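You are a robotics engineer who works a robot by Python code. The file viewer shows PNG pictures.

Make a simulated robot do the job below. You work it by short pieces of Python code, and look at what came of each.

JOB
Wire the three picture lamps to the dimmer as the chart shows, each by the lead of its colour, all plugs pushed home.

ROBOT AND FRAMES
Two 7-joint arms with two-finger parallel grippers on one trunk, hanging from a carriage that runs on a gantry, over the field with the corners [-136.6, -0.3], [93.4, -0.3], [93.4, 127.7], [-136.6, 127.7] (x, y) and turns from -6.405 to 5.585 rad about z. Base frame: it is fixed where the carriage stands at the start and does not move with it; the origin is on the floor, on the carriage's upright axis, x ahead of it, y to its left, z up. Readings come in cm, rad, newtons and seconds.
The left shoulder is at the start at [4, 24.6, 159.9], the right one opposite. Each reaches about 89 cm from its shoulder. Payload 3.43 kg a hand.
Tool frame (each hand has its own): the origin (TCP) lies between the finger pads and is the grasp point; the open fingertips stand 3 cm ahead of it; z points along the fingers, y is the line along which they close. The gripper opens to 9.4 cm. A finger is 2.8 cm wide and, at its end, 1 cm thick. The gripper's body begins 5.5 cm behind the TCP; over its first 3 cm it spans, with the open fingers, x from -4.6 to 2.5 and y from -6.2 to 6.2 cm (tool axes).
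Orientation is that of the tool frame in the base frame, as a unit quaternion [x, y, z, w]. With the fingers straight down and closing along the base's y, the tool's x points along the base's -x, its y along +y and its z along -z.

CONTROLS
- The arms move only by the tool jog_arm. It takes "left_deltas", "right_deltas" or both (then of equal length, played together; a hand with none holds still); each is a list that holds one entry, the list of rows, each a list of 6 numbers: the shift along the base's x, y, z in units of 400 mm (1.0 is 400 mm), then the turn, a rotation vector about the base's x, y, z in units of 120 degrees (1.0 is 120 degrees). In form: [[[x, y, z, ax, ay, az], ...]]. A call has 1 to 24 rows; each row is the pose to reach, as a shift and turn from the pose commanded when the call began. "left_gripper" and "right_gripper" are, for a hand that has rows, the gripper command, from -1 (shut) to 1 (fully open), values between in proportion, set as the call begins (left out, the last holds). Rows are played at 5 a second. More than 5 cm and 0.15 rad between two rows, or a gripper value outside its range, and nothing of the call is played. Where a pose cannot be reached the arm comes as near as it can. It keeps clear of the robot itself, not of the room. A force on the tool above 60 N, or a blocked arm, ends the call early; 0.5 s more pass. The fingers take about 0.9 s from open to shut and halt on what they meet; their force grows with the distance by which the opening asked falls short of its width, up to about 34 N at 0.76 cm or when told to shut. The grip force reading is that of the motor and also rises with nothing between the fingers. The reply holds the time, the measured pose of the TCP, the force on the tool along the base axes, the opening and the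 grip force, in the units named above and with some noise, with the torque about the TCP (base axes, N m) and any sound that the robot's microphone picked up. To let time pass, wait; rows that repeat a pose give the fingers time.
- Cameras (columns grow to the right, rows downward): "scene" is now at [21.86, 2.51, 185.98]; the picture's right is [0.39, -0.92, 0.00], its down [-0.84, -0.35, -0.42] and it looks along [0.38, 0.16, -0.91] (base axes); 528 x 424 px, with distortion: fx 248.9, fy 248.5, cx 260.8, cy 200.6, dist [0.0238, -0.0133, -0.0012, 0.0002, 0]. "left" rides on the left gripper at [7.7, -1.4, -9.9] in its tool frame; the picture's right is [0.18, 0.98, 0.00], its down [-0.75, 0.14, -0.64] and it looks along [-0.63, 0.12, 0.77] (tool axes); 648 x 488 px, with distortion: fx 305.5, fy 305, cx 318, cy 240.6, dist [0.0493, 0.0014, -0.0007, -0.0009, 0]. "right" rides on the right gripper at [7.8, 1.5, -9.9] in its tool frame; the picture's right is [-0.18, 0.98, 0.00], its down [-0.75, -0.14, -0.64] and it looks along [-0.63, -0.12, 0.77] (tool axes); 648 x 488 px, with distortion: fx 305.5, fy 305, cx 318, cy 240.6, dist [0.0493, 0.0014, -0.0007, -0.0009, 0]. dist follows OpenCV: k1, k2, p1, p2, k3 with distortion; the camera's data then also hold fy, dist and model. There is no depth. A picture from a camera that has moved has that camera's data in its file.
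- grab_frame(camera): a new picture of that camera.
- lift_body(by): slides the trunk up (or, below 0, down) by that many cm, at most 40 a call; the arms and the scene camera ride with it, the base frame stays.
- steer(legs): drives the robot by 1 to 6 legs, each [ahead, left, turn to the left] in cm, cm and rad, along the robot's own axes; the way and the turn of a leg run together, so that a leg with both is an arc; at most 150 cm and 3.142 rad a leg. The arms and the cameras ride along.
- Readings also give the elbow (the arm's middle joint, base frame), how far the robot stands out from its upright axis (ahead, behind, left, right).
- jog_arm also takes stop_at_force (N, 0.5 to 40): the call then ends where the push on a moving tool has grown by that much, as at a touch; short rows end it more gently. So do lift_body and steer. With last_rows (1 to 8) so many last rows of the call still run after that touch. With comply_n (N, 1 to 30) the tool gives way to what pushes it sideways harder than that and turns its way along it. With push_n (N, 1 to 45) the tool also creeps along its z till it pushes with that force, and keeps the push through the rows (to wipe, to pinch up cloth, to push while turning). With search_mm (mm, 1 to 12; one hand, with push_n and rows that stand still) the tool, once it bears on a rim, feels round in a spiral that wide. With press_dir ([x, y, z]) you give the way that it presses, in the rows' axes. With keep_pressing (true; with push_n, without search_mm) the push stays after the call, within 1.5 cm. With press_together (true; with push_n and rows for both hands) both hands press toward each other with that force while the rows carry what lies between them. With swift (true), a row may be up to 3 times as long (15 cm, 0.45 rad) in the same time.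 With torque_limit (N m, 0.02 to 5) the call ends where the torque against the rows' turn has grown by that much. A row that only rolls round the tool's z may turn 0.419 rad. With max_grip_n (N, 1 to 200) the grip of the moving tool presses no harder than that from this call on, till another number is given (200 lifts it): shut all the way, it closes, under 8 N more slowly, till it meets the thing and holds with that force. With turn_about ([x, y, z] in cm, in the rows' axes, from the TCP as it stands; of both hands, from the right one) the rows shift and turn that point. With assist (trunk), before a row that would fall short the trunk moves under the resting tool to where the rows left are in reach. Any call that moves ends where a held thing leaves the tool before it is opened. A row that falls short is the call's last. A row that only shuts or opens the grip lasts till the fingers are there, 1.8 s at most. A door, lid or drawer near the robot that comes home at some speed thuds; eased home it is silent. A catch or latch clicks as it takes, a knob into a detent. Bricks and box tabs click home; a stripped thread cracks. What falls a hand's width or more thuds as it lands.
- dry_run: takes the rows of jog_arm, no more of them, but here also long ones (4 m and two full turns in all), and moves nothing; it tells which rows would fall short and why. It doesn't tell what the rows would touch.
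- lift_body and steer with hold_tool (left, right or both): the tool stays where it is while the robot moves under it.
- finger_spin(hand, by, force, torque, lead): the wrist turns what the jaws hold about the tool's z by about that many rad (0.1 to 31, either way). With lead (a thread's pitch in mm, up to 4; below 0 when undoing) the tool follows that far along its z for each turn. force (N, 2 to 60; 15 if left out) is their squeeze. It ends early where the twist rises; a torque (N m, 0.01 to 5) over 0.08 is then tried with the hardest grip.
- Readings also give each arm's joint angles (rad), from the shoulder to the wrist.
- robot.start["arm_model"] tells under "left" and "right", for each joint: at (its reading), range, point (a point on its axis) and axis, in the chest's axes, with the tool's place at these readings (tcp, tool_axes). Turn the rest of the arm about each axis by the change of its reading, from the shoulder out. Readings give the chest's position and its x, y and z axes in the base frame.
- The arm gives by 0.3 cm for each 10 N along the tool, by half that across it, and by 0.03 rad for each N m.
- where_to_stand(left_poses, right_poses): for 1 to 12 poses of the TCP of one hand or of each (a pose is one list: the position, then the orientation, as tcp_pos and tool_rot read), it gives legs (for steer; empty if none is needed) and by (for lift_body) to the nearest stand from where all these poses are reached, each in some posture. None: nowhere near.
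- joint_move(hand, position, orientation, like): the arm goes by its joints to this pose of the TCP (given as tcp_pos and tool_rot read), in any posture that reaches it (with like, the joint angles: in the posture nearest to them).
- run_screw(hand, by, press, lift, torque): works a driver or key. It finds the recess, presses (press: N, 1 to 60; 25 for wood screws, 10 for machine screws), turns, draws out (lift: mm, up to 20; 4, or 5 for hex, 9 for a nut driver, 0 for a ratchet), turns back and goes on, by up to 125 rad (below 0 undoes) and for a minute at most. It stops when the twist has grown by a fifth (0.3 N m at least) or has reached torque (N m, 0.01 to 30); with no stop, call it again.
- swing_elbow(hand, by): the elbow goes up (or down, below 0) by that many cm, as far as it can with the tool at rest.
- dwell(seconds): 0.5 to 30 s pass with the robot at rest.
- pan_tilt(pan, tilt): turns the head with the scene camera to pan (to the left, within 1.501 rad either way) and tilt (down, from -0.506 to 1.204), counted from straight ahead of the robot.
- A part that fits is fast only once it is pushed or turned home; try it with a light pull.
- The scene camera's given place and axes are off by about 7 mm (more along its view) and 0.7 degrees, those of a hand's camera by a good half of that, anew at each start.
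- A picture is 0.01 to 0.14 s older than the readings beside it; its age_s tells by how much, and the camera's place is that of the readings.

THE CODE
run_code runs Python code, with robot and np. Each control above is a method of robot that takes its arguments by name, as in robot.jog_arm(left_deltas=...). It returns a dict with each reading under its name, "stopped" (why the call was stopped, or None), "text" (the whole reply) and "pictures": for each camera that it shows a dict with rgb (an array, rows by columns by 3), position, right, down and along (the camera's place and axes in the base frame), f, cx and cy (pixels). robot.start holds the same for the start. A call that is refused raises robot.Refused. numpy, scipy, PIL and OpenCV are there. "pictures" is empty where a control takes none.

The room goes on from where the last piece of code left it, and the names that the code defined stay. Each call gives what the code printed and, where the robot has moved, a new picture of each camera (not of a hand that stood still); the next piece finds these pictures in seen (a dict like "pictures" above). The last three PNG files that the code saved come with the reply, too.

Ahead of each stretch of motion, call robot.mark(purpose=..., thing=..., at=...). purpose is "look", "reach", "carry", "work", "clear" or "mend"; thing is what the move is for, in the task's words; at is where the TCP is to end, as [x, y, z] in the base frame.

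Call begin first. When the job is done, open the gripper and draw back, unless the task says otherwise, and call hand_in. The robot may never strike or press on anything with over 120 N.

Request:
begin()

```text
The code runs in /workdir/runs/start0.
time_s: 0.0
left_tcp_pos: [31.74, 23.11, 111.0]
left_tool_rot: [0.0, 1.0, 0.0, -0.001]
left_force: [-0.8, -0.3, -0.2]
left_ft_torque: [0.0, 0.04, -0.01]
left_grip_width: 9.38
left_finger_force: 0.2
left_joint angles: [-0.34, 0.017, -0.052, 2.08, -0.003, -1.74, 0.059]
left_elbow: [-4.45, 25.16, 126.64]
right_tcp_pos: [54.31, -8.33, 117.18]
right_tool_rot: [0.001, 1.0, 0.0, 0.001]
right_force: [-0.2, -0.8, -0.2]
right_ft_torque: [0.0, 0.0, -0.01]
right_grip_width: 9.41
right_finger_force: 0.1
right_joint angles: [0.422, -0.112, -0.339, 1.377, 0.166, -1.815, 0.194]
right_elbow: [20.22, -19.72, 130.5]
trunk travel left (down, up): [-75.2, 2.9]
robot x, y, heading: [-0.04, -0.38, -0.001]
stands out: [58.9, 10.4, 30.6, 31.0]
chest position: [0.07, -0.04, 159.87]
chest axes: [[1.0, 0.0, 0.0], [0.0, 1.0, 0.0], [0.0, 0.0, 1.0]]
head pan, tilt: [0.401, 1.14]
at 0 s; pictures: scene, right, left
```

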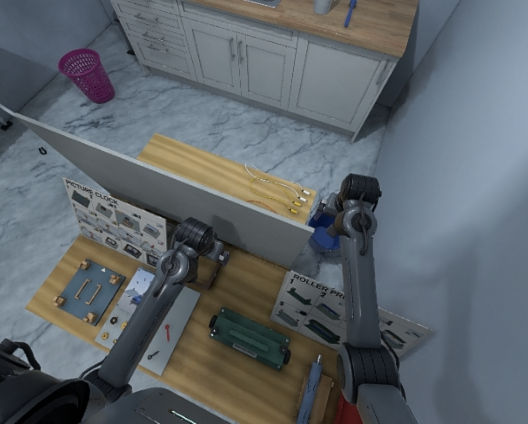

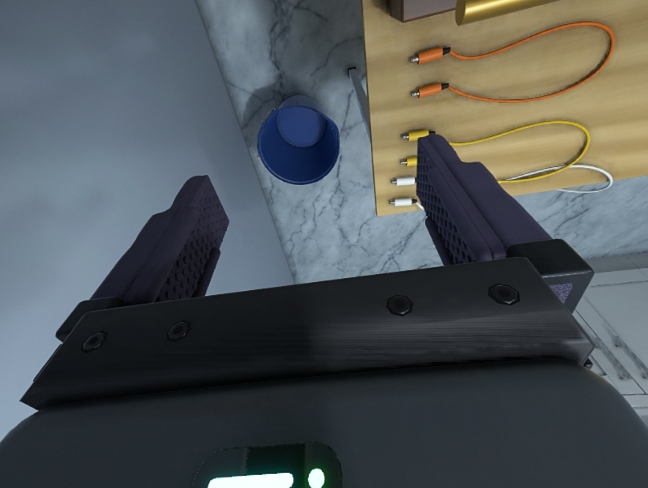

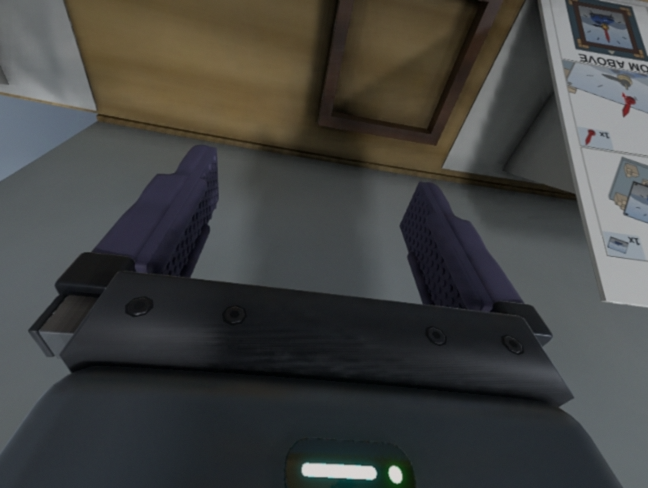

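```python
from PIL import Image
import cv2, json
print(robot.start.keys())
for k,v in robot.start.items():
    if k not in ('pictures',): print(k, v)
def save(p,name,s=2,box=None):
    im=Image.fromarray(np.asarray(p['rgb']).astype(np.uint8))
    if box: im=im.crop(box)
    im=im.resize((int(im.width*s),int(im.height*s)),Image.LANCZOS); im.save(name)
P=robot.start['pictures']
for c in P: print(c,{k:v for k,v in P[c].items() if k!='rgb'})
save(P['scene'],'a.png',3)
save(P['right'],'b.png',2)
```

```text
dict_keys(['stopped', 'text', 'time_s', 'left_tcp_pos', 'left_tool_rot', 'left_force', 'left_ft_torque', 'left_grip_width', 'left_finger_force', 'left_joint angles', 'left_elbow', 'right_tcp_pos', 'right_tool_rot', 'right_force', 'right_ft_torque', 'right_grip_width', 'right_finger_force', 'right_joint angles', 'right_elbow', 'trunk travel left (down, up)', 'robot x, y, heading', 'stands out', 'chest position', 'chest axes', 'head pan, tilt', 'pictures', 'arm_model'])
stopped None
text time_s: 0.0
left_tcp_pos: [31.74, 23.11, 111.0]
left_tool_rot: [0.0, 1.0, 0.0, -0.001]
left_force: [-0.8, -0.3, -0.2]
left_ft_torque: [0.0, 0.04, -0.01]
left_grip_width: 9.38
left_finger_force: 0.2
left_joint angles: [-0.34, 0.017, -0.052, 2.08, -0.003, -1.74, 0.059]
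left_elbow: [-4.45, 25.16, 126.64]
right_tcp_pos: [54.31, -8.33, 117.18]
right_tool_rot: [0.001, 1.0, 0.0, 0.001]
right_force: [-0.2, -0.8, -0.2]
right_ft_torque: [0.0, 0.0, -0.01]
right_grip_width: 9.41
right_finger_force: 0.1
right_joint angles: [0.422, -0.112, -0.339, 1.377, 0.166, -1.815, 0.194]
right_elbow: [20.22, -19.72, 130.5]
trunk travel left (down, up): [-75.2, 2.9]
robot x, y, heading: [-0.04, -0.38, -0.001]
stands out: [58.9, 10.4, 30.6, 31.0]
chest position: [0.07, -0.04, 159.87]
chest axes: [[1.0, 0.0, 0.0], [0.0, 1.0, 0.0], [0.0, 0.0, 1.0]]
head pan, tilt: [0.401, 1.14]
time_s 0.0
left_tcp_pos [31.74, 23.11, 111.0]
left_tool_rot [0.0, 1.0, 0.0, -0.001]
left_force [-0.8, -0.3, -0.2]
left_ft_torque [0.0, 0.04, -0.01]
left_grip_width 9.38
left_finger_force 0.2
left_joint angles [-0.34, 0.017, -0.052, 2.08, -0.003, -1.74, 0.059]
left_elbow [-4.45, 25.16, 126.64]
right_tcp_pos [54.31, -8.33, 117.18]
right_tool_rot [0.001, 1.0, 0.0, 0.001]
right_force [-0.2, -0.8, -0.2]
right_ft_torque [0.0, 0.0, -0.01]
right_grip_width 9.41
right_finger_force 0.1
right_joint angles [0.422, -0.112, -0.339, 1.377, 0.166, -1.815, 0.194]
right_elbow [20.22, -19.72, 130.5]
trunk travel left (down, up) [-75.2, 2.9]
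robot x, y, heading [-0.04, -0.38, -0.001]
stands out [58.9, 10.4, 30.6, 31.0]
chest position [0.07, -0.04, 159.87]
chest axes [[1.0, 0.0, 0.0], [0.0, 1.0, 0.0], [0.0, 0.0, 1.0]]
head pan, tilt [0.401, 1.14]
arm_model {'left': {'at': [-0.33999, 0.01763, -0.05201, 2.08113, -0.00401, -1.74062, 0.05899], 'range': [[-1.15192, 2.96706], [-0.40143, 2.56563], [-2.56563, 2.56563], [0.03491, 2.51327], [-1.46608, 1.46608], [-2.00713, 2.00713], [-3.00197, 3.00197]], 'point': [[4.0, 17.32, 0.0], [4.0, 24.62, 0.0], [0.61, 24.8, -9.58], [-4.36, 25.06, -32.98], [24.03, 23.49, -31.27], [31.72, 23.04, -29.95], [31.72, 23.04, -35.45]], 'axis': [[0.0, -1.0, 0.0], [0.9427, 0.0, -0.3335], [0.3335, -0.0177, 0.9426], [-0.055, -0.9985, 0.0007], [-0.1688, 0.01, 0.9856], [-0.059, -0.9983, 0.0], [0.0, 0.0, 1.0]], 'slides': [False, False, False, False, False, False, False], 'tcp': [31.72, 23.04, -48.95], 'tool_axes': [[-1.0, 0.0001, 0.0], [0.0001, 1.0, 0.0], [0.0, 0.0, -1.0]]}, 'right': {'at': [0.42272, -0.11222, -0.33894, 1.37706, 0.16633, -1.81497, 0.19286], 'range': [[-1.15192, 2.96706], [-0.40143, 2.56563], [-2.56563, 2.56563], [0.03491, 2.51327], [-1.46608, 1.46608], [-2.00713, 2.00713], [-3.00197, 3.00197]], 'point': [[4.0, -17.32, 0.0], [4.0, -24.62, 0.0], [8.14, -23.48, -9.21], [20.46, -19.79, -29.38], [46.88, -9.86, -25.66], [54.33, -8.4, -23.77], [54.33, -8.4, -29.27]], 'axis': [[0.0, -1.0, 0.0], [-0.9119, 0.0, -0.4103], [0.4077, 0.1121, -0.9062], [0.3466, -0.9372, 0.04], [0.2375, 0.0464, -0.9703], [0.1916, -0.9815, 0.0], [0.0001, 0.0, -1.0]], 'slides': [False, False, False, False, False, False, False], 'tcp': [54.33, -8.4, -42.77], 'tool_axes': [[-1.0, 0.0001, -0.0001], [0.0001, 1.0, 0.0], [0.0001, 0.0, -1.0]]}}
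scene {'position': array([ 21.86,   2.51, 185.98]), 'right': array([ 0.3902, -0.9207,  0.    ]), 'down': array([-0.8367, -0.3546, -0.4174]), 'along': array([ 0.3843,  0.1629, -0.9087]), 'f': 248.9, 'cx': 260.8, 'cy': 200.6, 'fy': 248.5, 'dist': array([ 0.0238, -0.0133, -0.0012,  0.0002,  0.    ]), 'model': 'radial', 'age_s': 0.116}
right {'position': array([ 46.47,  -6.95, 127.09]), 'right': array([ 1.832e-01,  9.831e-01, -3.000e-04]), 'down': array([ 0.7538, -0.1402,  0.642 ]), 'along': array([ 0.6311, -0.1178, -0.7667]), 'f': 305.5, 'cx': 318.0, 'cy': 240.6, 'fy': 305.0, 'dist': array([ 0.0493,  0.0014, -0.0007, -0.0009,  0.    ]), 'model': 'radial', 'age_s': 0.11}
left {'position': array([ 23.95,  21.63, 120.83]), 'right': array([-0.1856,  0.9826, -0.0011]), 'down': array([0.7535, 0.1431, 0.6417]), 'along': array([ 0.6307,  0.1182, -0.767 ]), 'f': 305.5, 'cx': 318.0, 'cy': 240.6, 'fy': 305.0, 'dist': array([ 0.0493,  0.0014, -0.0007, -0.0009,  0.    ]), 'model': 'radial', 'age_s': 0.119}
at 0 s; pictures: a.png, b.png
```

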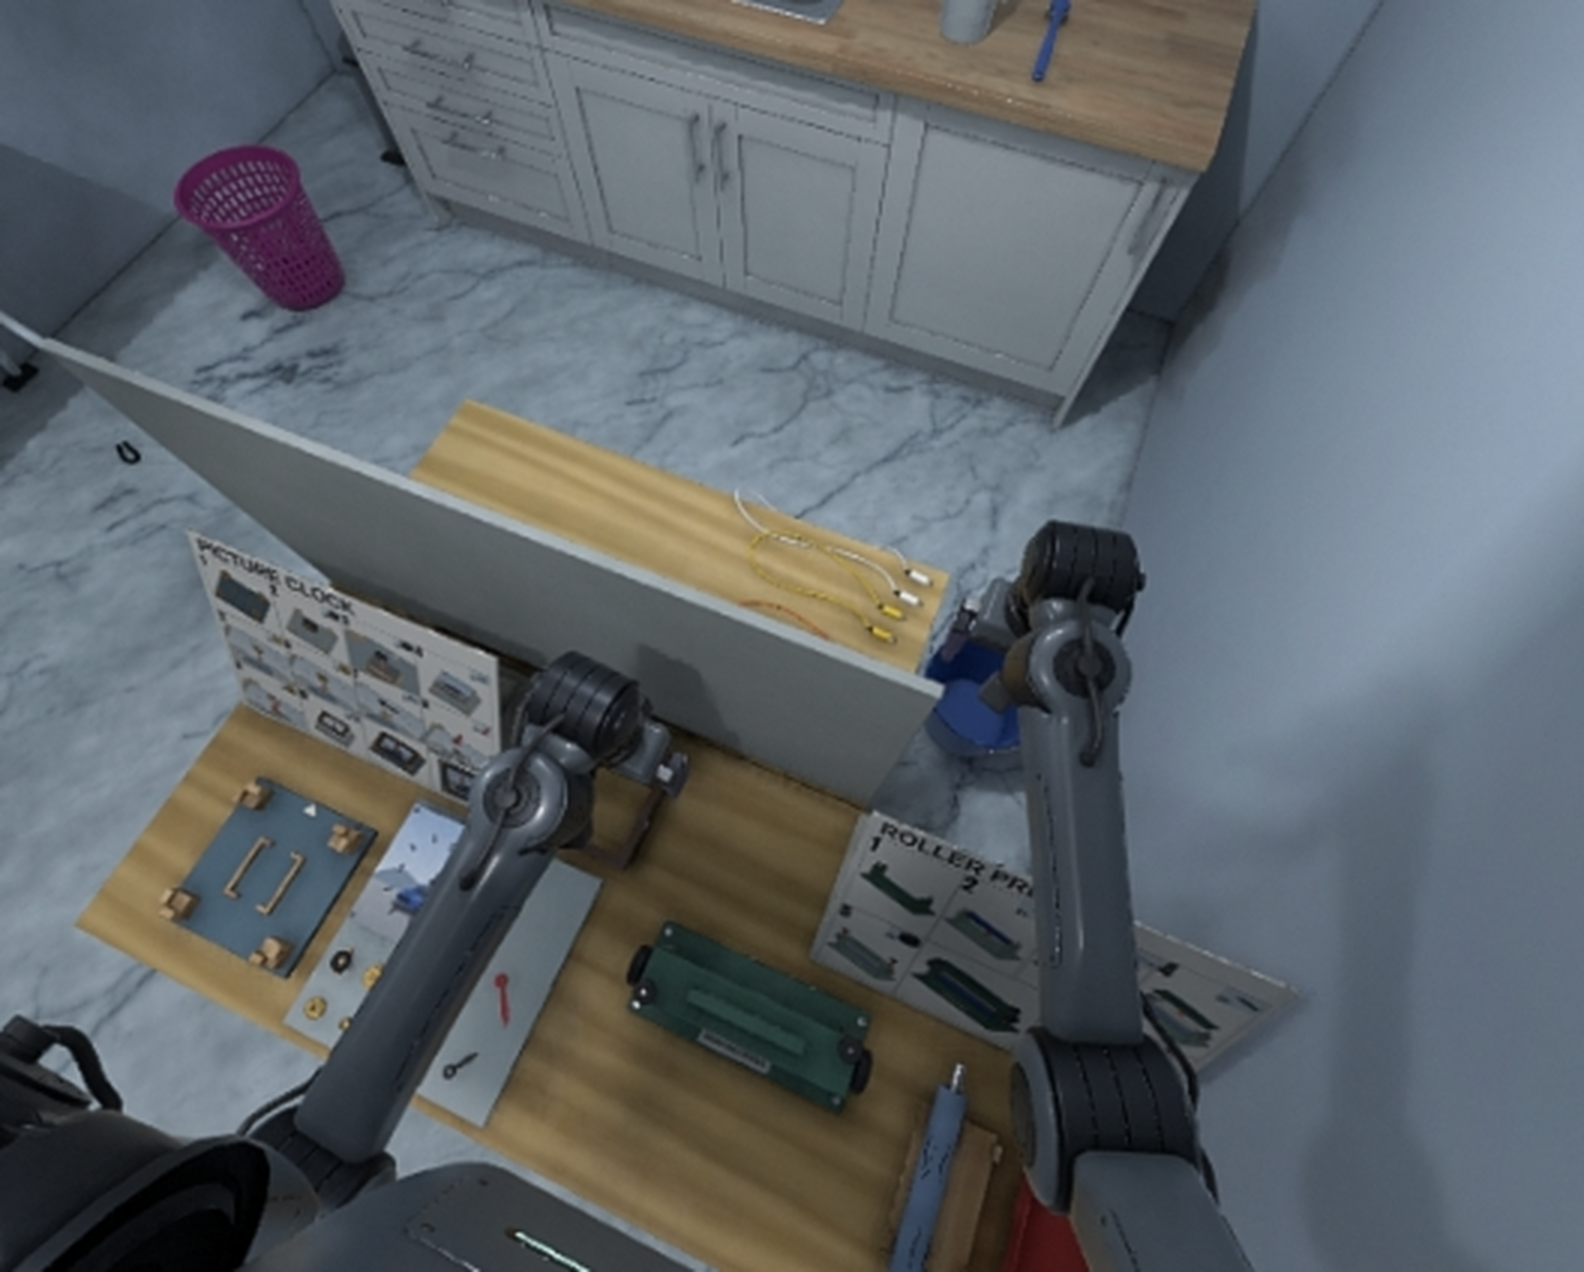

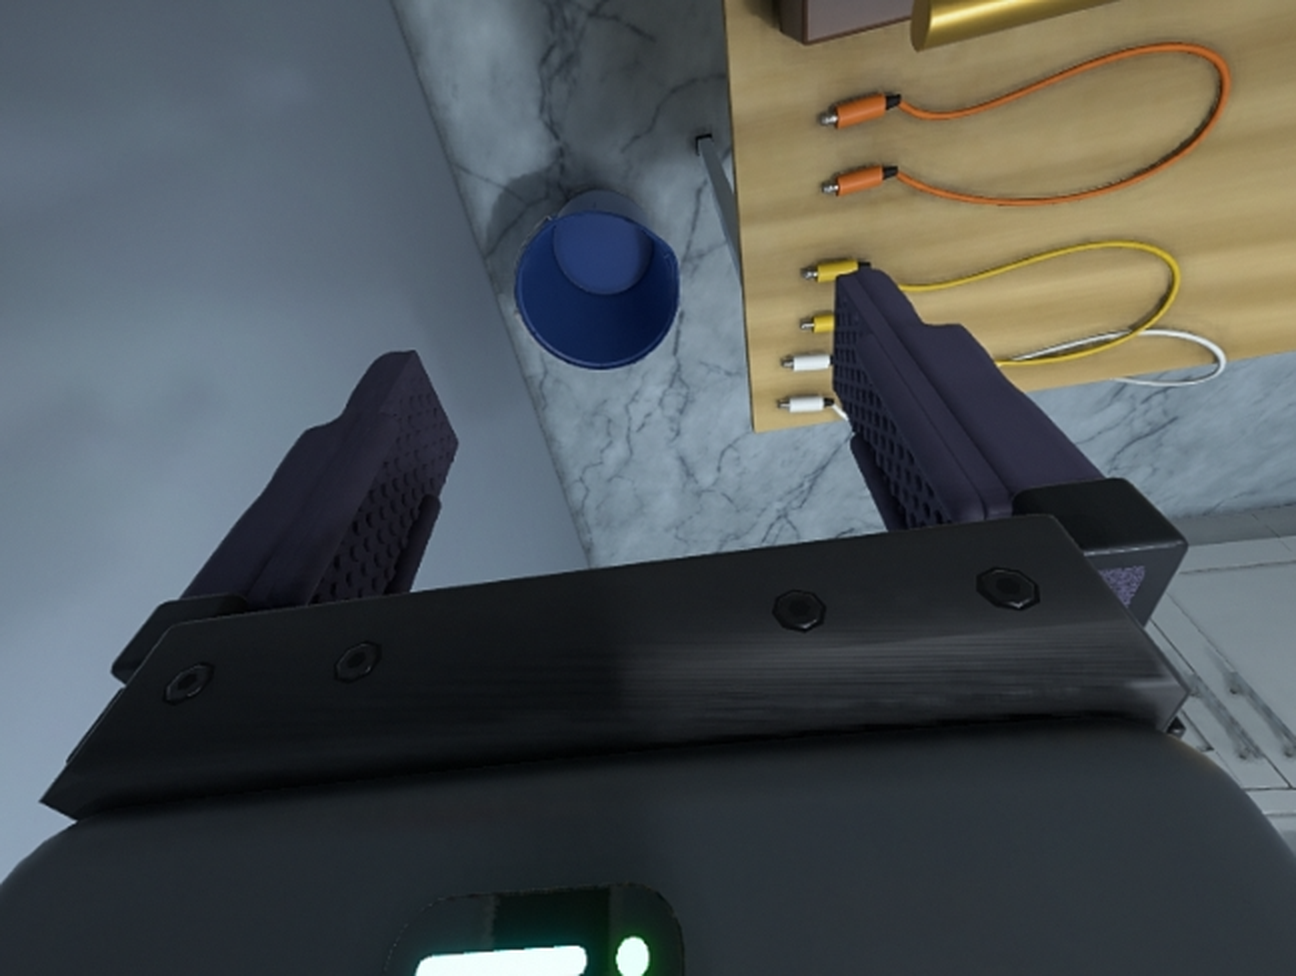

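```python
def ray(p,u,v):
    K=np.array([[p['f'],0,p['cx']],[0,p.get('fy',p['f']),p['cy']],[0,0,1.]])
    xy=cv2.undistortPoints(np.array([[[u,v]]],float),K,np.array(p['dist'],float))[0,0]
    d=xy[0]*np.array(p['right'])+xy[1]*np.array(p['down'])+np.array(p['along'])
    return np.array(p['position'],float),d/np.linalg.norm(d)
def onz(p,u,v,z):
    o,d=ray(p,u,v); return o+d*(z-o[2])/d[2]
def onx(p,u,v,x):
    o,d=ray(p,u,v); return o+d*(x-o[0])/d[0]
def tri(*obs):
    A=np.zeros((3,3));b=np.zeros(3);R=[]
    for p,u,v in obs:
        o,d=ray(p,u,v);M=np.eye(3)-np.outer(d,d);A+=M;b+=M@o;R.append((o,M))
    X=np.linalg.solve(A,b)
    return X,[round(float(np.linalg.norm(M@(X-o))),2) for o,M in R]
def proj(p,X):
    X=np.atleast_2d(np.array(X,float))-np.array(p['position'])
    C=np.stack([X@np.array(p['right']),X@np.array(p['down']),X@np.array(p['along'])],1)
    K=np.array([[p['f'],0,p['cx']],[0,p.get('fy',p['f']),p['cy']],[0,0,1.]])
    return cv2.projectPoints(C,np.zeros(3),np.zeros(3),K,np.array(p['dist'],float))[0][:,0]
np.set_printoptions(precision=2,suppress=True)
S,R_,L_=P['scene'],P['right'],P['left']
def c(u,v,s): return ((u+.5)/s-.5,(v+.5)/s-.5)
for a,b in [((918,577),(805,404)),((906,597),(808,361)),((880,633),(832,270)),((952,572),(753,432))]:
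    print(tri((S,*c(*a,3)),(R_,*c(*b,2))))
for z in (70,75,80):
    print(z,'table',onz(S,*c(468,400,3),z),onz(S,*c(952,572,3),z),'partition base',onz(S,*c(868,808,3),z),onz(S,*c(330,585,3),z))
for z in (100,110,115,120,125): print(z,onz(S,*c(942,690,3),z),onz(S,*c(42,342,3),z))
print('cabinet',onz(S,*c(1057,425,3),0),onz(S,*c(440,222,3),0), onz(S,*c(1210,165,3),90))
print('wall',onz(S,*c(1170,325,3),0),onz(S,*c(1125,500,3),0), onz(R_,*c(590,565,2),0),onz(R_,*c(390,0,2),0))
```

```text
(array([81.81,  3.51, 75.55]), [0.27, 0.27])
(array([78.82,  4.29, 72.8 ]), [0.11, 0.11])
(array([69.98,  6.08, 74.02]), [0.34, 0.34])
(array([86.28, -1.46, 72.94]), [0.21, 0.21])
70 table [86.92 96.57 70.  ] [87.78 -1.4  70.  ] partition base [44.34 -1.88 70.  ] [43.59 96.24 70.  ]
75 table [84.12 92.52 75.  ] [84.94 -1.23 75.  ] partition base [43.37 -1.69 75.  ] [42.65 92.2  75.  ]
80 table [81.31 88.46 80.  ] [82.1  -1.07 80.  ] partition base [42.4 -1.5 80. ] [41.71 88.16 80.  ]
100 [ 55.02  -4.12 100.  ] [ 54.4 136.3 100. ]
110 [ 51.16  -3.35 110.  ] [ 50.61 120.74 110.  ]
115 [ 49.23  -2.97 115.  ] [ 48.72 112.96 115.  ]
120 [ 47.31  -2.58 120.  ] [ 46.83 105.18 120.  ]
125 [ 45.38  -2.19 125.  ] [ 44.94  97.4  125.  ]
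cabinet [188.38 -17.87   0.  ] [189.66 205.59   0.  ] [178.75 -19.29  90.  ]
wall [242.02 -41.57   0.  ] [169.59 -42.81  -0.  ] [181.22 -46.56   0.  ] [ 45.17 -46.72   0.  ]
at 0 s; pictures: none, as the robot has not moved
```

```python
robot.mark(purpose="look",thing="way to the table with the lamps",at=[31.7,23.1,111.0])
r=robot.pan_tilt(pan=1.3,tilt=0.85)
print(r['text'])
print(r['pictures'].keys())
S1=r['pictures']['scene'] if 'scene' in r['pictures'] else robot.grab_frame(camera='scene')['pictures']['scene']
save(S1,'a.png',3)
```

```text
time_s: 1.6
left_tcp_pos: [31.74, 23.11, 111.0]
left_tool_rot: [0.0, 1.0, 0.0, -0.001]
left_force: [0.6, -0.1, -0.3]
left_ft_torque: [-0.03, -0.01, -0.02]
left_grip_width: 9.38
left_finger_force: 0.0
left_joint angles: [-0.34, 0.017, -0.052, 2.08, -0.003, -1.74, 0.059]
left_elbow: [-4.45, 25.16, 126.64]
right_tcp_pos: [54.31, -8.33, 117.18]
right_tool_rot: [0.001, 1.0, 0.0, 0.001]
right_force: [-0.5, -0.3, 0.0]
right_ft_torque: [0.03, 0.0, 0.02]
right_grip_width: 9.41
right_finger_force: 0.0
right_joint angles: [0.422, -0.112, -0.339, 1.377, 0.166, -1.815, 0.194]
right_elbow: [20.22, -19.72, 130.5]
trunk travel left (down, up): [-75.2, 2.9]
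robot x, y, heading: [-0.04, -0.38, -0.001]
stands out: [58.9, 10.4, 30.6, 31.0]
chest position: [0.07, -0.04, 159.87]
chest axes: [[1.0, 0.0, 0.0], [0.0, 1.0, 0.0], [0.0, 0.0, 1.0]]
head pan, tilt: [1.299, 0.85]
dict_keys([])
at 2 s; pictures: scene, a.png
```

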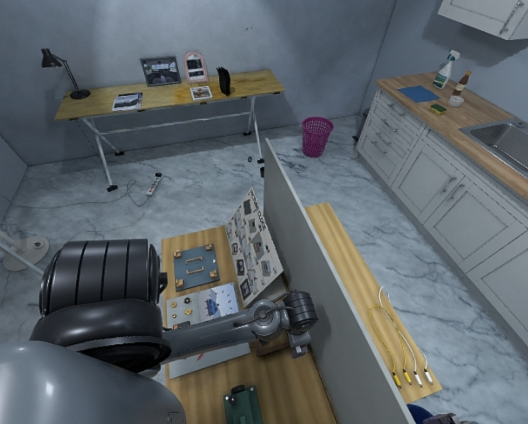

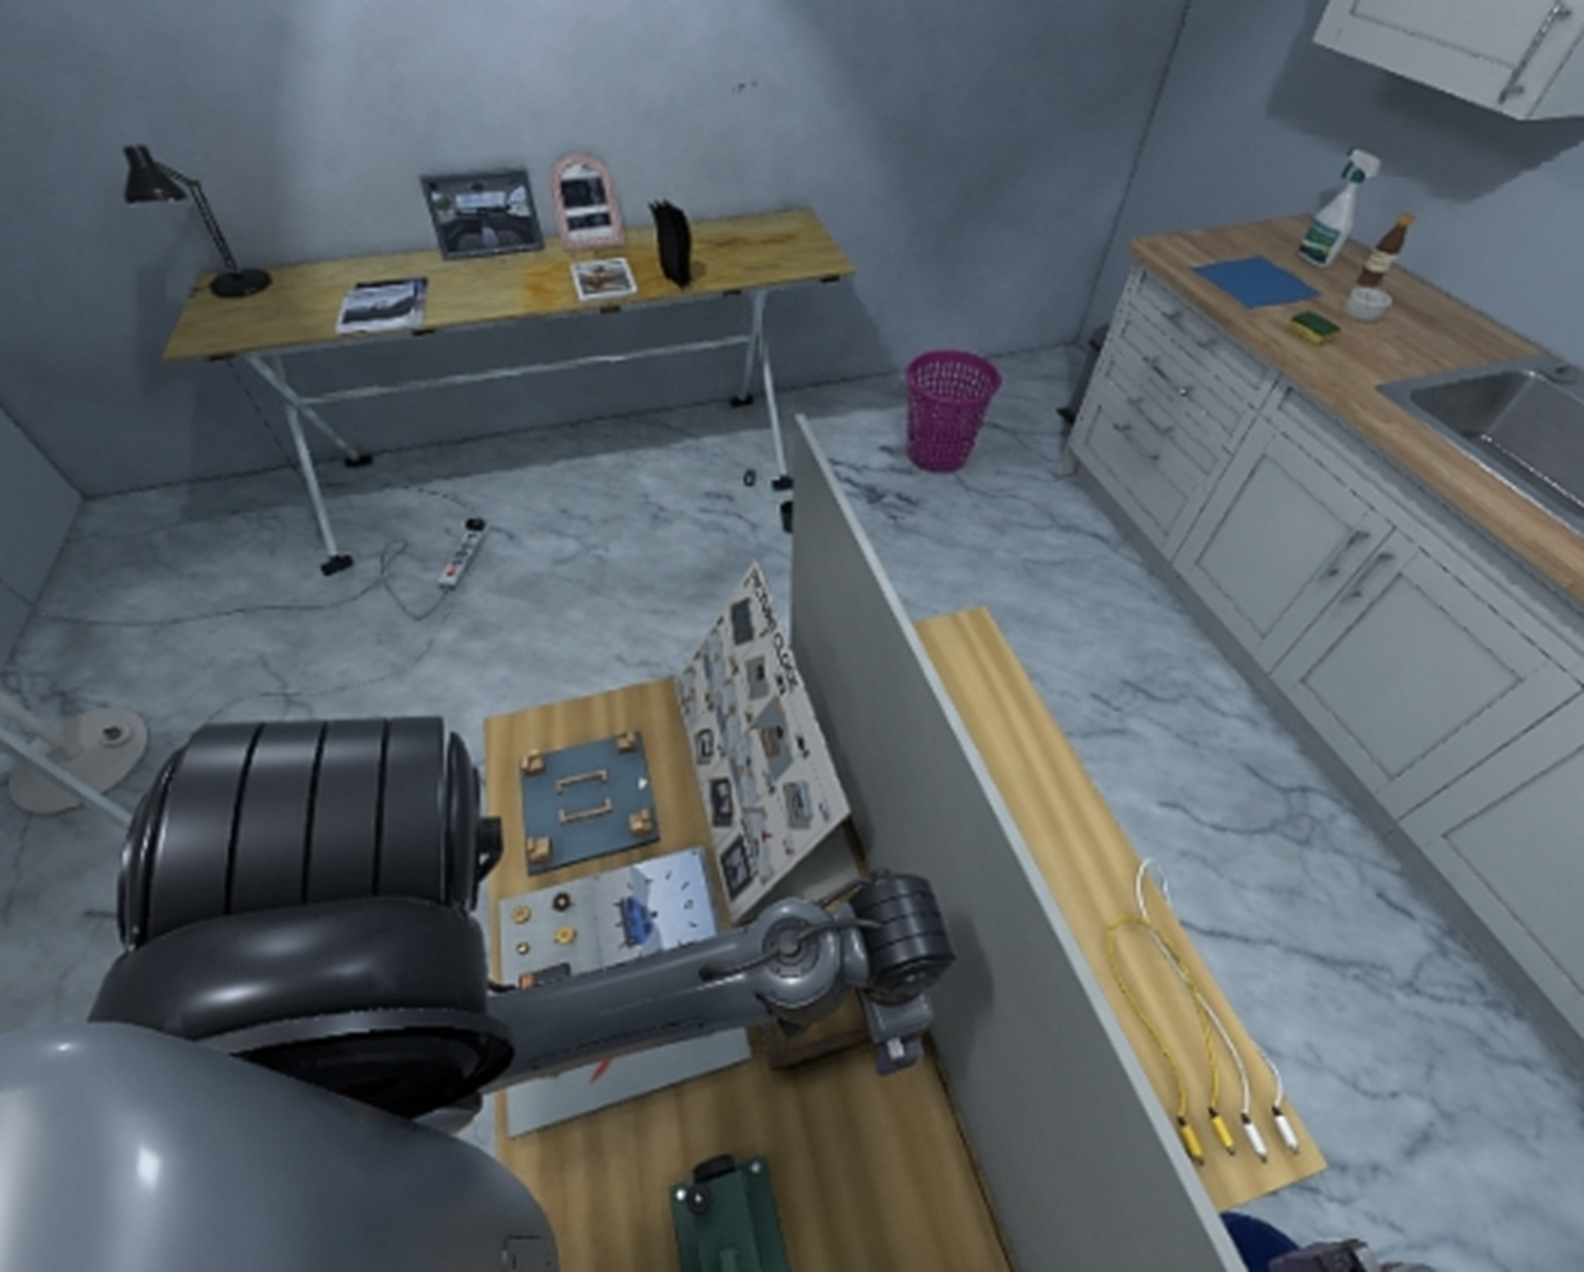

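```python
print({k:v for k,v in S1.items() if k!='rgb'})
print('part top far corner',tri((S,*c(42,342,3)),(S1,*c(802,417,3))))
print('chart top far',tri((S,*c(188,530,3)),(S1,*c(756,562,3))))
print('chart top near',tri((S,*c(498,660,3)),(S1,*c(850,815,3))))
print('table corner',tri((S,*c(952,572,3)),(S1,*c(1327,1166,3))))
print('table corner',tri((S,*c(468,400,3)),(S1,*c(985,606,3))))
print('table1 corner',tri((S,*c(78,922,3)),(S1,*c(485,718,3))))
for x in (42,43,44,45,46): print(x,onx(S,*c(942,690,3),x),onx(S,*c(42,342,3),x),onx(S1,*c(802,417,3),x),onx(S1,*c(1245,1272,3),x))
print('far table',onz(S1,*c(165,357,3),75),onz(S1,*c(855,270,3),75),onz(S1,*c(336,566,3),0),onz(S1,*c(783,484,3),0))
```

```text
{'position': array([ 18.24,   8.07, 188.12]), 'right': array([ 0.96, -0.27,  0.  ]), 'down': array([-0.2 , -0.72, -0.66]), 'along': array([ 0.18,  0.64, -0.75]), 'f': 248.9, 'cx': 260.8, 'cy': 200.6, 'fy': 248.5, 'dist': array([ 0.02, -0.01, -0.  ,  0.  ,  0.  ]), 'model': 'radial', 'age_s': 0.115}
part top far corner (array([ 40.29,  78.75, 136.87]), [0.16, 0.16])
chart top far (array([ 35.14,  82.66, 110.41]), [0.35, 0.35])
chart top near (array([ 35.89,  42.7 , 108.11]), [0.17, 0.17])
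table corner (array([87.21, -1.49, 69.9 ]), [0.55, 0.55])
table corner (array([82.36, 90.24, 77.58]), [0.28, 0.28])
table1 corner (array([-13.62,  93.51,  72.69]), [0.35, 0.35])
42 [ 42.    -1.52 133.76] [ 42.    85.32 132.76] [ 42.    84.63 132.47] [ 42.     0.98 133.94]
43 [ 43.    -1.72 131.16] [ 43.    89.43 130.12] [ 43.    87.85 130.13] [ 43.     0.68 131.66]
44 [ 44.    -1.92 128.57] [ 44.    93.54 127.48] [ 44.    91.07 127.79] [ 44.     0.38 129.38]
45 [ 45.    -2.12 125.98] [ 45.    97.66 124.83] [ 45.    94.29 125.44] [ 45.     0.09 127.1 ]
46 [ 46.    -2.32 123.39] [ 46.   101.77 122.19] [ 46.    97.52 123.1 ] [ 46.    -0.21 124.82]
far table [-96.87 237.67  75.  ] [106.49 237.44  75.  ] [-82.84 225.06   0.  ] [ 78.87 226.4    0.  ]
at 2 s; pictures: none, as the robot has not moved
```

```python
from scipy.spatial.transform import Rotation as Rot, Slerp
st=r
def upd(r):
    global st
    if 'left_tcp_pos' in r: st=r
    return r
def pose(h): return np.array(st[h+'_tcp_pos'],float),Rot.from_quat(st[h+'_tool_rot'])
def path(h,wps,step=4.0,astep=0.12,n=None,ease=True,start=None):
    p0,R0=start if start else pose(h)
    Ps=[p0];Rs=[R0]
    for w in wps:
        p,R=w if isinstance(w,tuple) else (w,None)
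        Ps.append(np.array(p,float));Rs.append(R if R is not None else Rs[-1])
    seg=[max(np.linalg.norm(Ps[i+1]-Ps[i])/step,(Rs[i+1]*Rs[i].inv()).magnitude()/astep,1e-3) for i in range(len(Ps)-1)]
    T=np.concatenate([[0],np.cumsum(seg)])
    if n is None: n=int(np.ceil(T[-1]))+(1 if ease and T[-1]>2 else 0)
    n=max(n,1)
    w=np.ones(n)
    if ease and n>3: w[0]=.6;w[-1]=.45
    ts=np.cumsum(w)/w.sum()*T[-1]; ts=np.minimum(ts,T[-1])
    sl=Slerp(T,Rot.concatenate(Rs))
    rows=[]
    for t in ts:
        p=np.array([np.interp(t,T,[q[k] for q in Ps]) for k in range(3)])
        rv=(sl(t)*R0.inv()).as_rotvec()
        rows.append([float(x) for x in np.concatenate([(p-p0)/40,rv/np.radians(120)])])
    return rows
def brief(r):
    for k in r:
        if k not in('text','pictures','arm_model','chest axes') : print(k,':',r[k],end=' | ')
    print()
AM=robot.start['arm_model']
def fk(h,q,chest=None,axes=None):
    m=AM[h];pts=[np.array(p,float) for p in m['point']]+[np.array(m['tcp'],float)]
    ax=[np.array(a,float) for a in m['axis']];Rt=Rot.identity()
    for i in range(7):
        Ri=Rot.from_rotvec(ax[i]/np.linalg.norm(ax[i])*(q[i]-m['at'][i]))
        for j in range(i+1,8): pts[j]=pts[i]+Ri.apply(pts[j]-pts[i])
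        for j in range(i+1,7): ax[j]=Ri.apply(ax[j])
        Rt=Ri*Rt
    A=np.array(axes if axes is not None else st['chest axes'],float).T
    c0=np.array(chest if chest is not None else st['chest position'],float)
    return np.array([c0+A@p for p in pts]),A@Rt.as_matrix()@np.array(m['tool_axes'],float).T
rr=path('right',[[48,-15,117.5],[25,-23,118]])
rl=path('left',[[25,23,118]],n=len(rr))
d=robot.dry_run(left_deltas=[rl],right_deltas=[rr]);print(len(rr),d['text'])
w=robot.where_to_stand(left_poses=[[60,10,80,1,0,0,0]],right_poses=[[60,60,80,1,0,0,0]]);print(w['text'])
for z in (72,74,76): print(z,onz(L_,100,118,z),onz(L_,575,190,z),onz(S,*c(868,808,3),z),onz(S1,*c(1005,1255,3),z))
```

```text
10 left hand would fall short: row 3, 4, 5, 6, 7, 8, 9, 10 (row 3: the arm would meet the robot's body; short by 0.4 cm and 0.0 rad; another posture of the arm reaches the last pose; with assist the robot looks for a place from which the rows are in reach)
right hand would fall short: row 4, 5, 6, 7, 8, 9, 10 (row 4: the arm would meet the robot's body; short by 2.2 cm and 0.0 rad; another posture of the arm reaches the last pose; with assist the robot looks for a place from which the rows are in reach)
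legs: [[67.5, 30.0, 0.0], [0.0, 0.0, -1.571]]
by: -20.0
72 [46.35 -7.96 72.  ] [44.08 71.87 72.  ] [43.95 -1.81 72.  ] [43.23  1.72 72.  ]
74 [45.44 -6.75 74.  ] [43.25 69.81 74.  ] [43.56 -1.73 74.  ] [42.8   1.83 74.  ]
76 [44.52 -5.54 76.  ] [42.43 67.76 76.  ] [43.18 -1.66 76.  ] [42.37  1.94 76.  ]
at 2 s; pictures: scene
```

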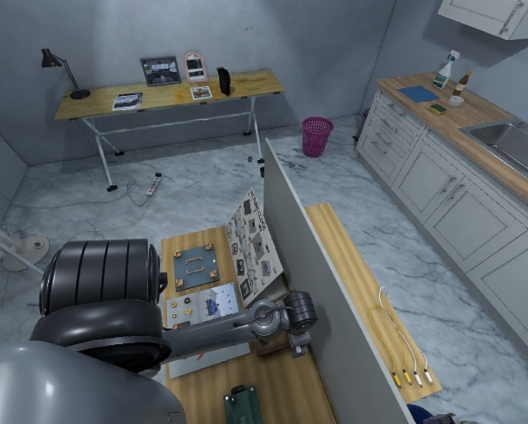

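```python
print('chart top near',tri((S,*c(498,660,3)),(S1,*c(850,815,3)),(L_,604,302)))
print('clock chart base',onz(S,*c(243,708,3),74),onz(S1,*c(672,677,3),74),onz(S1,*c(735,920,3),74))
print('roller chart base',onz(S,*c(812,957,3),74),[onz(S,*c(870,812,3),z) for z in (95,100,105)],[onz(S,*c(1298,995,3),z) for z in (95,100,105)])
rr=path('right',[[50,-14,116],[31.7,-23,111.5]])
d=robot.dry_run(right_deltas=[rr]);print(len(rr),d['text'])
```

```text
chart top near (array([ 36.09,  42.76, 107.78]), [0.18, 0.28, 0.32])
clock chart base [20.3 92.1 74. ] [20.08 92.29 74.  ] [21.45 46.26 74.  ]
roller chart base [22.15 -1.56 74.  ] [array([39.15, -1.31, 95.  ]), array([ 38.2,  -1.1, 100. ]), array([ 37.25,  -0.89, 105.  ])] [array([ 39.13, -50.04,  95.  ]), array([ 38.18, -47.15, 100.  ]), array([ 37.23, -44.26, 105.  ])]
9 every row is in reach
at 2 s; pictures: scene
```

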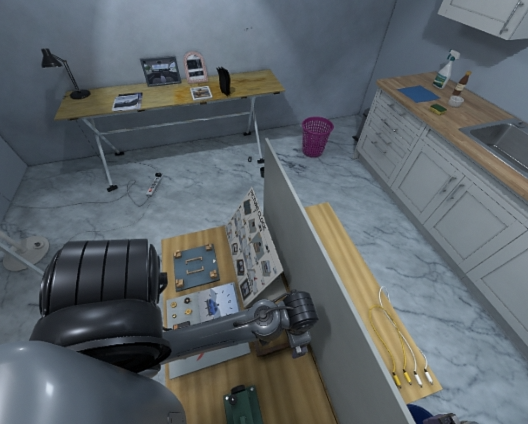

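```python
best=None
for zz in (115,114,113.5,113,112.5):
    rr=path('right',[[50,-14,116.5],[37,-20.5,zz],[31.5,-23,111.5]])
    d=robot.dry_run(right_deltas=[rr]);print(zz,len(rr),d['text'][:120])
    if 'every row' in d['text']: best=rr;break
if best:
    robot.mark(purpose="reach",thing="leads on the table behind the partition",at=[31.5,-23,111.5])
    r=upd(robot.jog_arm(right_deltas=[best]));brief(r)
```

```text
115 9 right hand would fall short: row 5, 6, 7 (row 5: the arm would meet the robot's body; short by 1.1 cm and 0.0 rad; anoth
114 9 right hand would fall short: row 6 (row 6: the arm would meet the robot's body; short by 0.7 cm and 0.0 rad; another pos
113.5 9 every row is in reach
stopped : None | time_s : 4.2 | left_tcp_pos : [31.72, 23.11, 110.99] | left_tool_rot : [0.0, 1.0, 0.0, -0.001] | left_force : [0.6, -0.6, -0.2] | left_ft_torque : [0.03, 0.01, 0.03] | left_grip_width : 9.38 | left_finger_force : 0.0 | left_joint angles : [-0.34, 0.017, -0.052, 2.082, -0.003, -1.742, 0.058] | left_elbow : [-4.34, 25.19, 126.81] | right_tcp_pos : [31.47, -23.19, 111.4] | right_tool_rot : [0.001, 1.0, 0.001, 0.002] | right_force : [0.7, 0.6, 0.4] | right_ft_torque : [-0.03, -0.01, -0.01] | right_grip_width : 9.41 | right_finger_force : 0.0 | right_joint angles : [-0.337, -0.105, 0.093, 2.093, -0.365, -1.758, 0.237] | right_elbow : [-3.98, -21.48, 126.84] | right joints allow a turn about the tool's z of : [3.491, -0.175] | trunk travel left (down, up) : [-75.2, 2.9] | robot x, y, heading : [-0.04, -0.38, -0.001] | stands out : [36.3, 10.6, 30.6, 30.9] | chest position : [0.06, -0.04, 159.85] | head pan, tilt : [1.299, 0.85] |
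at 4 s; pictures: scene, right
```

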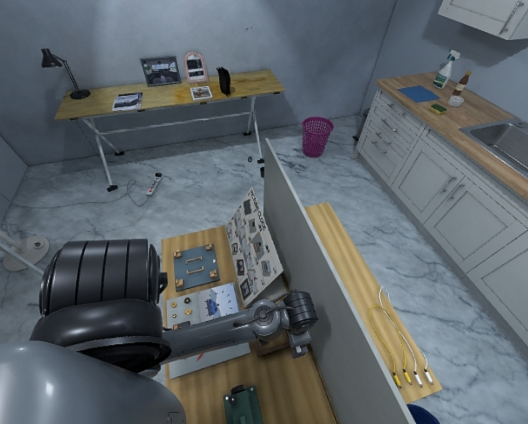

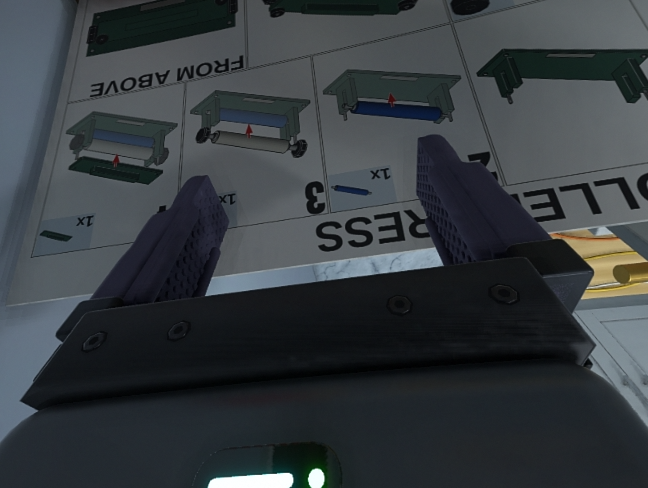

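```python
robot.mark(purpose="reach",thing="table with the picture lamps and dimmer",at=[66.5,96,111])
r=upd(robot.pan_tilt(pan=0.0,tilt=1.1))
r=upd(robot.steer(legs=[[-6,20,0],[0,58,0],[0,77.6,-1.571]]));brief(r)
S2=robot.grab_frame(camera='scene')['pictures']['scene'];save(S2,'a.png',3)
```

```text
stopped : None | time_s : 14.7 | left_tcp_pos : [66.8, 94.7, 110.85] | left_tool_rot : [0.709, 0.705, 0.0, 0.0] | left_force : [0.0, 0.9, 0.8] | left_ft_torque : [-0.01, 0.03, -0.01] | left_grip_width : 9.38 | left_finger_force : 0.0 | left_joint angles : [-0.34, 0.017, -0.052, 2.082, -0.003, -1.742, 0.059] | left_elbow : [68.76, 130.75, 126.98] | right_tcp_pos : [20.76, 95.29, 111.27] | right_tool_rot : [0.709, 0.705, 0.001, -0.001] | right_force : [-0.1, -0.8, 0.1] | right_ft_torque : [-0.01, -0.02, 0.0] | right_grip_width : 9.41 | right_finger_force : 0.1 | right_joint angles : [-0.337, -0.101, 0.089, 2.091, -0.365, -1.758, 0.241] | right_elbow : [22.38, 131.12, 127.03] | trunk travel left (down, up) : [-75.1, 3.0] | robot x, y, heading : [44.15, 126.23, -1.576] | stands out : [36.3, 10.5, 30.6, 30.9] | chest position : [44.04, 126.63, 159.76] | head pan, tilt : [-0.002, 1.1] | cut short : leg 3 |
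at 15 s; pictures: scene, right, left, a.png
```

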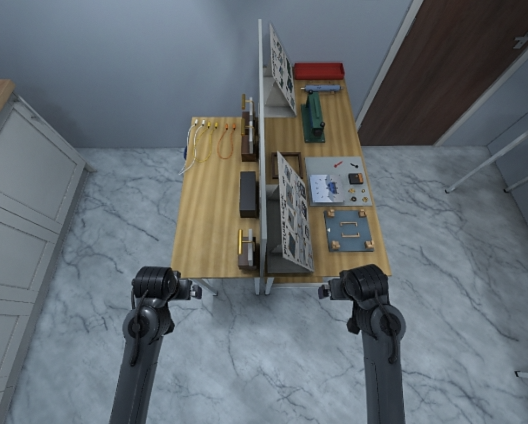

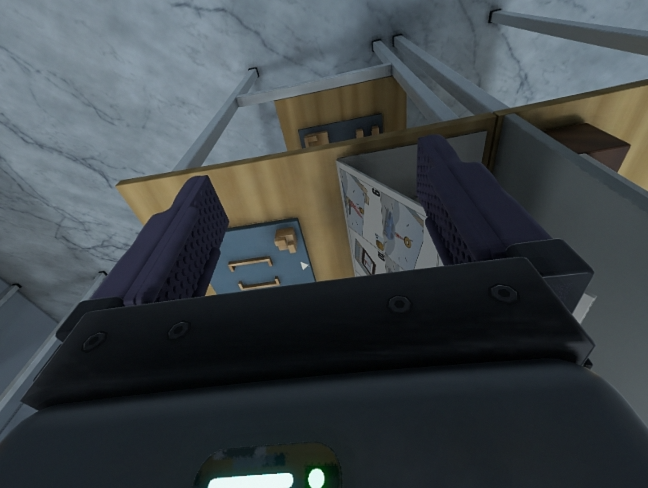

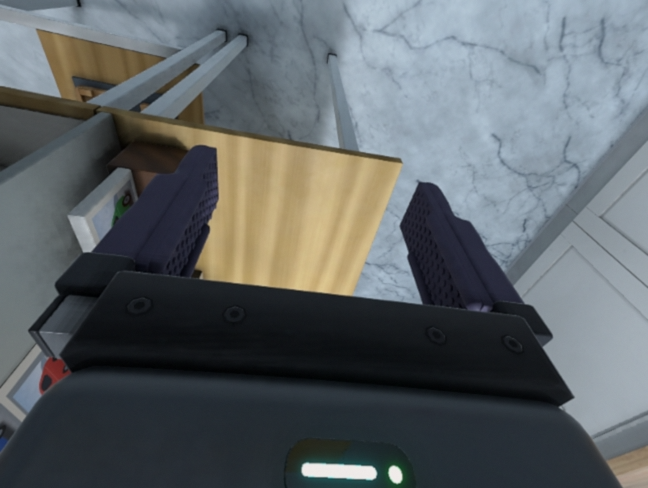

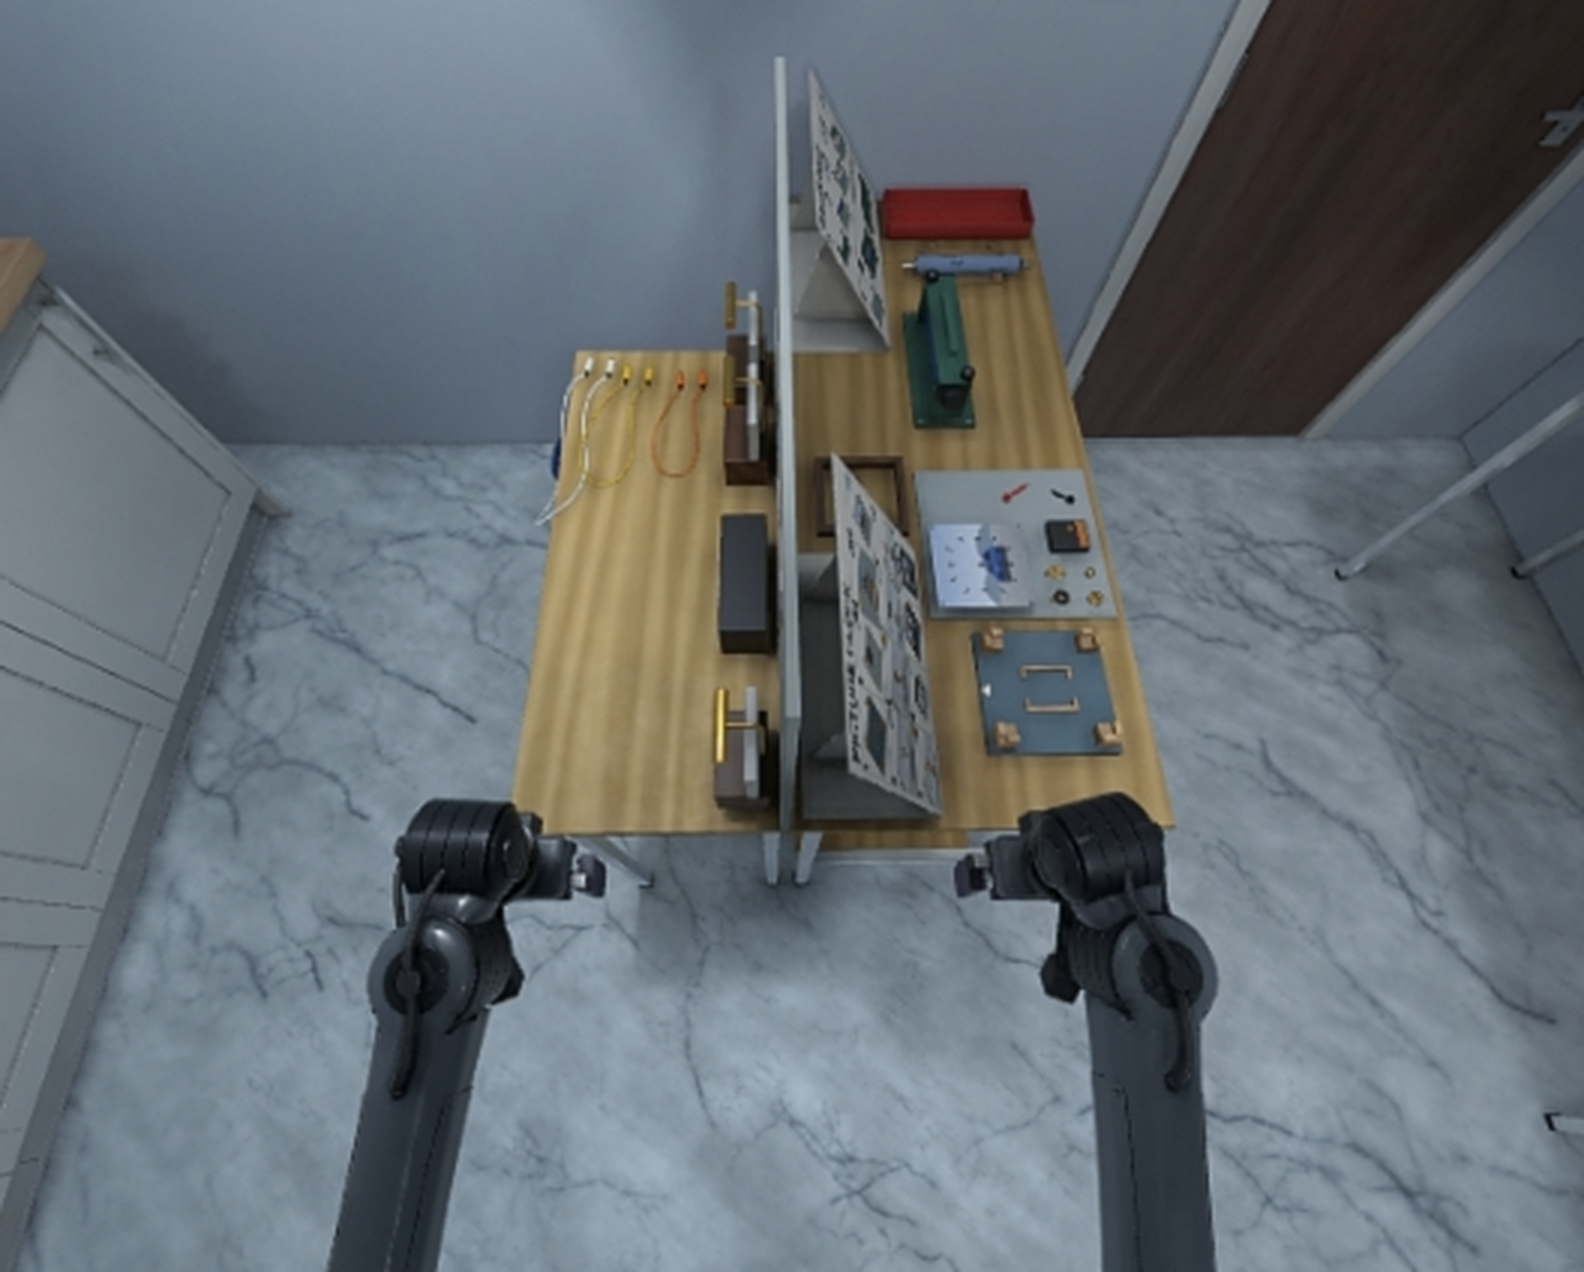

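```python
print('table',onz(S2,*c(576,351,3),74),onz(S2,*c(512,800,3),74),onz(S2,*c(780,832,3),74))
print('corner tri',tri((S,*c(952,572,3)),(S1,*c(1327,1166,3)),(S2,*c(576,351,3)),(R_,*c(753,432,2))))
print('part top',tri((S,*c(942,690,3)),(S2,*c(781,59,3))),tri((S,*c(42,342,3)),(S2,*c(795,716,3))))
print('lamp1 tube end',tri((S2,*c(731,284,3)),(R_,*c(922,25,2))))
robot.mark(purpose="reach",thing="table with the picture lamps and dimmer",at=[61.5,22,111])
r=upd(robot.steer(legs=[[0,76.6,-1.566],[0,32,0]]));brief(r)
S3=robot.grab_frame(camera='scene')['pictures']['scene'];save(S3,'a.png',3)
```

```text
table [ 85.19 -11.01  74.  ] [83.95 79.28 74.  ] [44.25 84.21 74.  ]
corner tri (array([80.8 , -1.53, 81.83]), [0.57, 1.31, 1.57, 1.18])
part top (array([ 43.14,  -1.75, 131.85]), [0.39, 0.39]) (array([ 42.54,  86.07, 132.25]), [0.35, 0.35])
lamp1 tube end (array([ 50.91,   2.13, 100.98]), [0.83, 0.83])
stopped : None | time_s : 20.8 | left_tcp_pos : [60.52, 22.45, 111.04] | left_tool_rot : [1.0, -0.001, 0.0, 0.0] | left_force : [-0.3, 0.4, -0.2] | left_ft_torque : [0.01, 0.02, -0.05] | left_grip_width : 9.38 | left_finger_force : 0.1 | left_joint angles : [-0.34, 0.017, -0.052, 2.082, -0.003, -1.742, 0.059] | left_elbow : [96.75, 20.4, 126.85] | right_tcp_pos : [60.84, 68.6, 111.22] | right_tool_rot : [1.0, -0.001, 0.0, 0.0] | right_force : [-0.2, -0.6, 0.2] | right_ft_torque : [-0.01, -0.01, 0.0] | right_grip_width : 9.41 | right_finger_force : 0.1 | right_joint angles : [-0.337, -0.101, 0.089, 2.091, -0.365, -1.758, 0.241] | right_elbow : [96.67, 66.81, 127.14] | trunk travel left (down, up) : [-75.1, 3.0] | robot x, y, heading : [92.43, 45.34, 3.143] | stands out : [36.3, 10.5, 30.6, 30.9] | chest position : [92.14, 45.45, 159.84] | head pan, tilt : [-0.002, 1.1] | cut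 short : leg 1 |
at 21 s; pictures: scene, right, left, a.png
```

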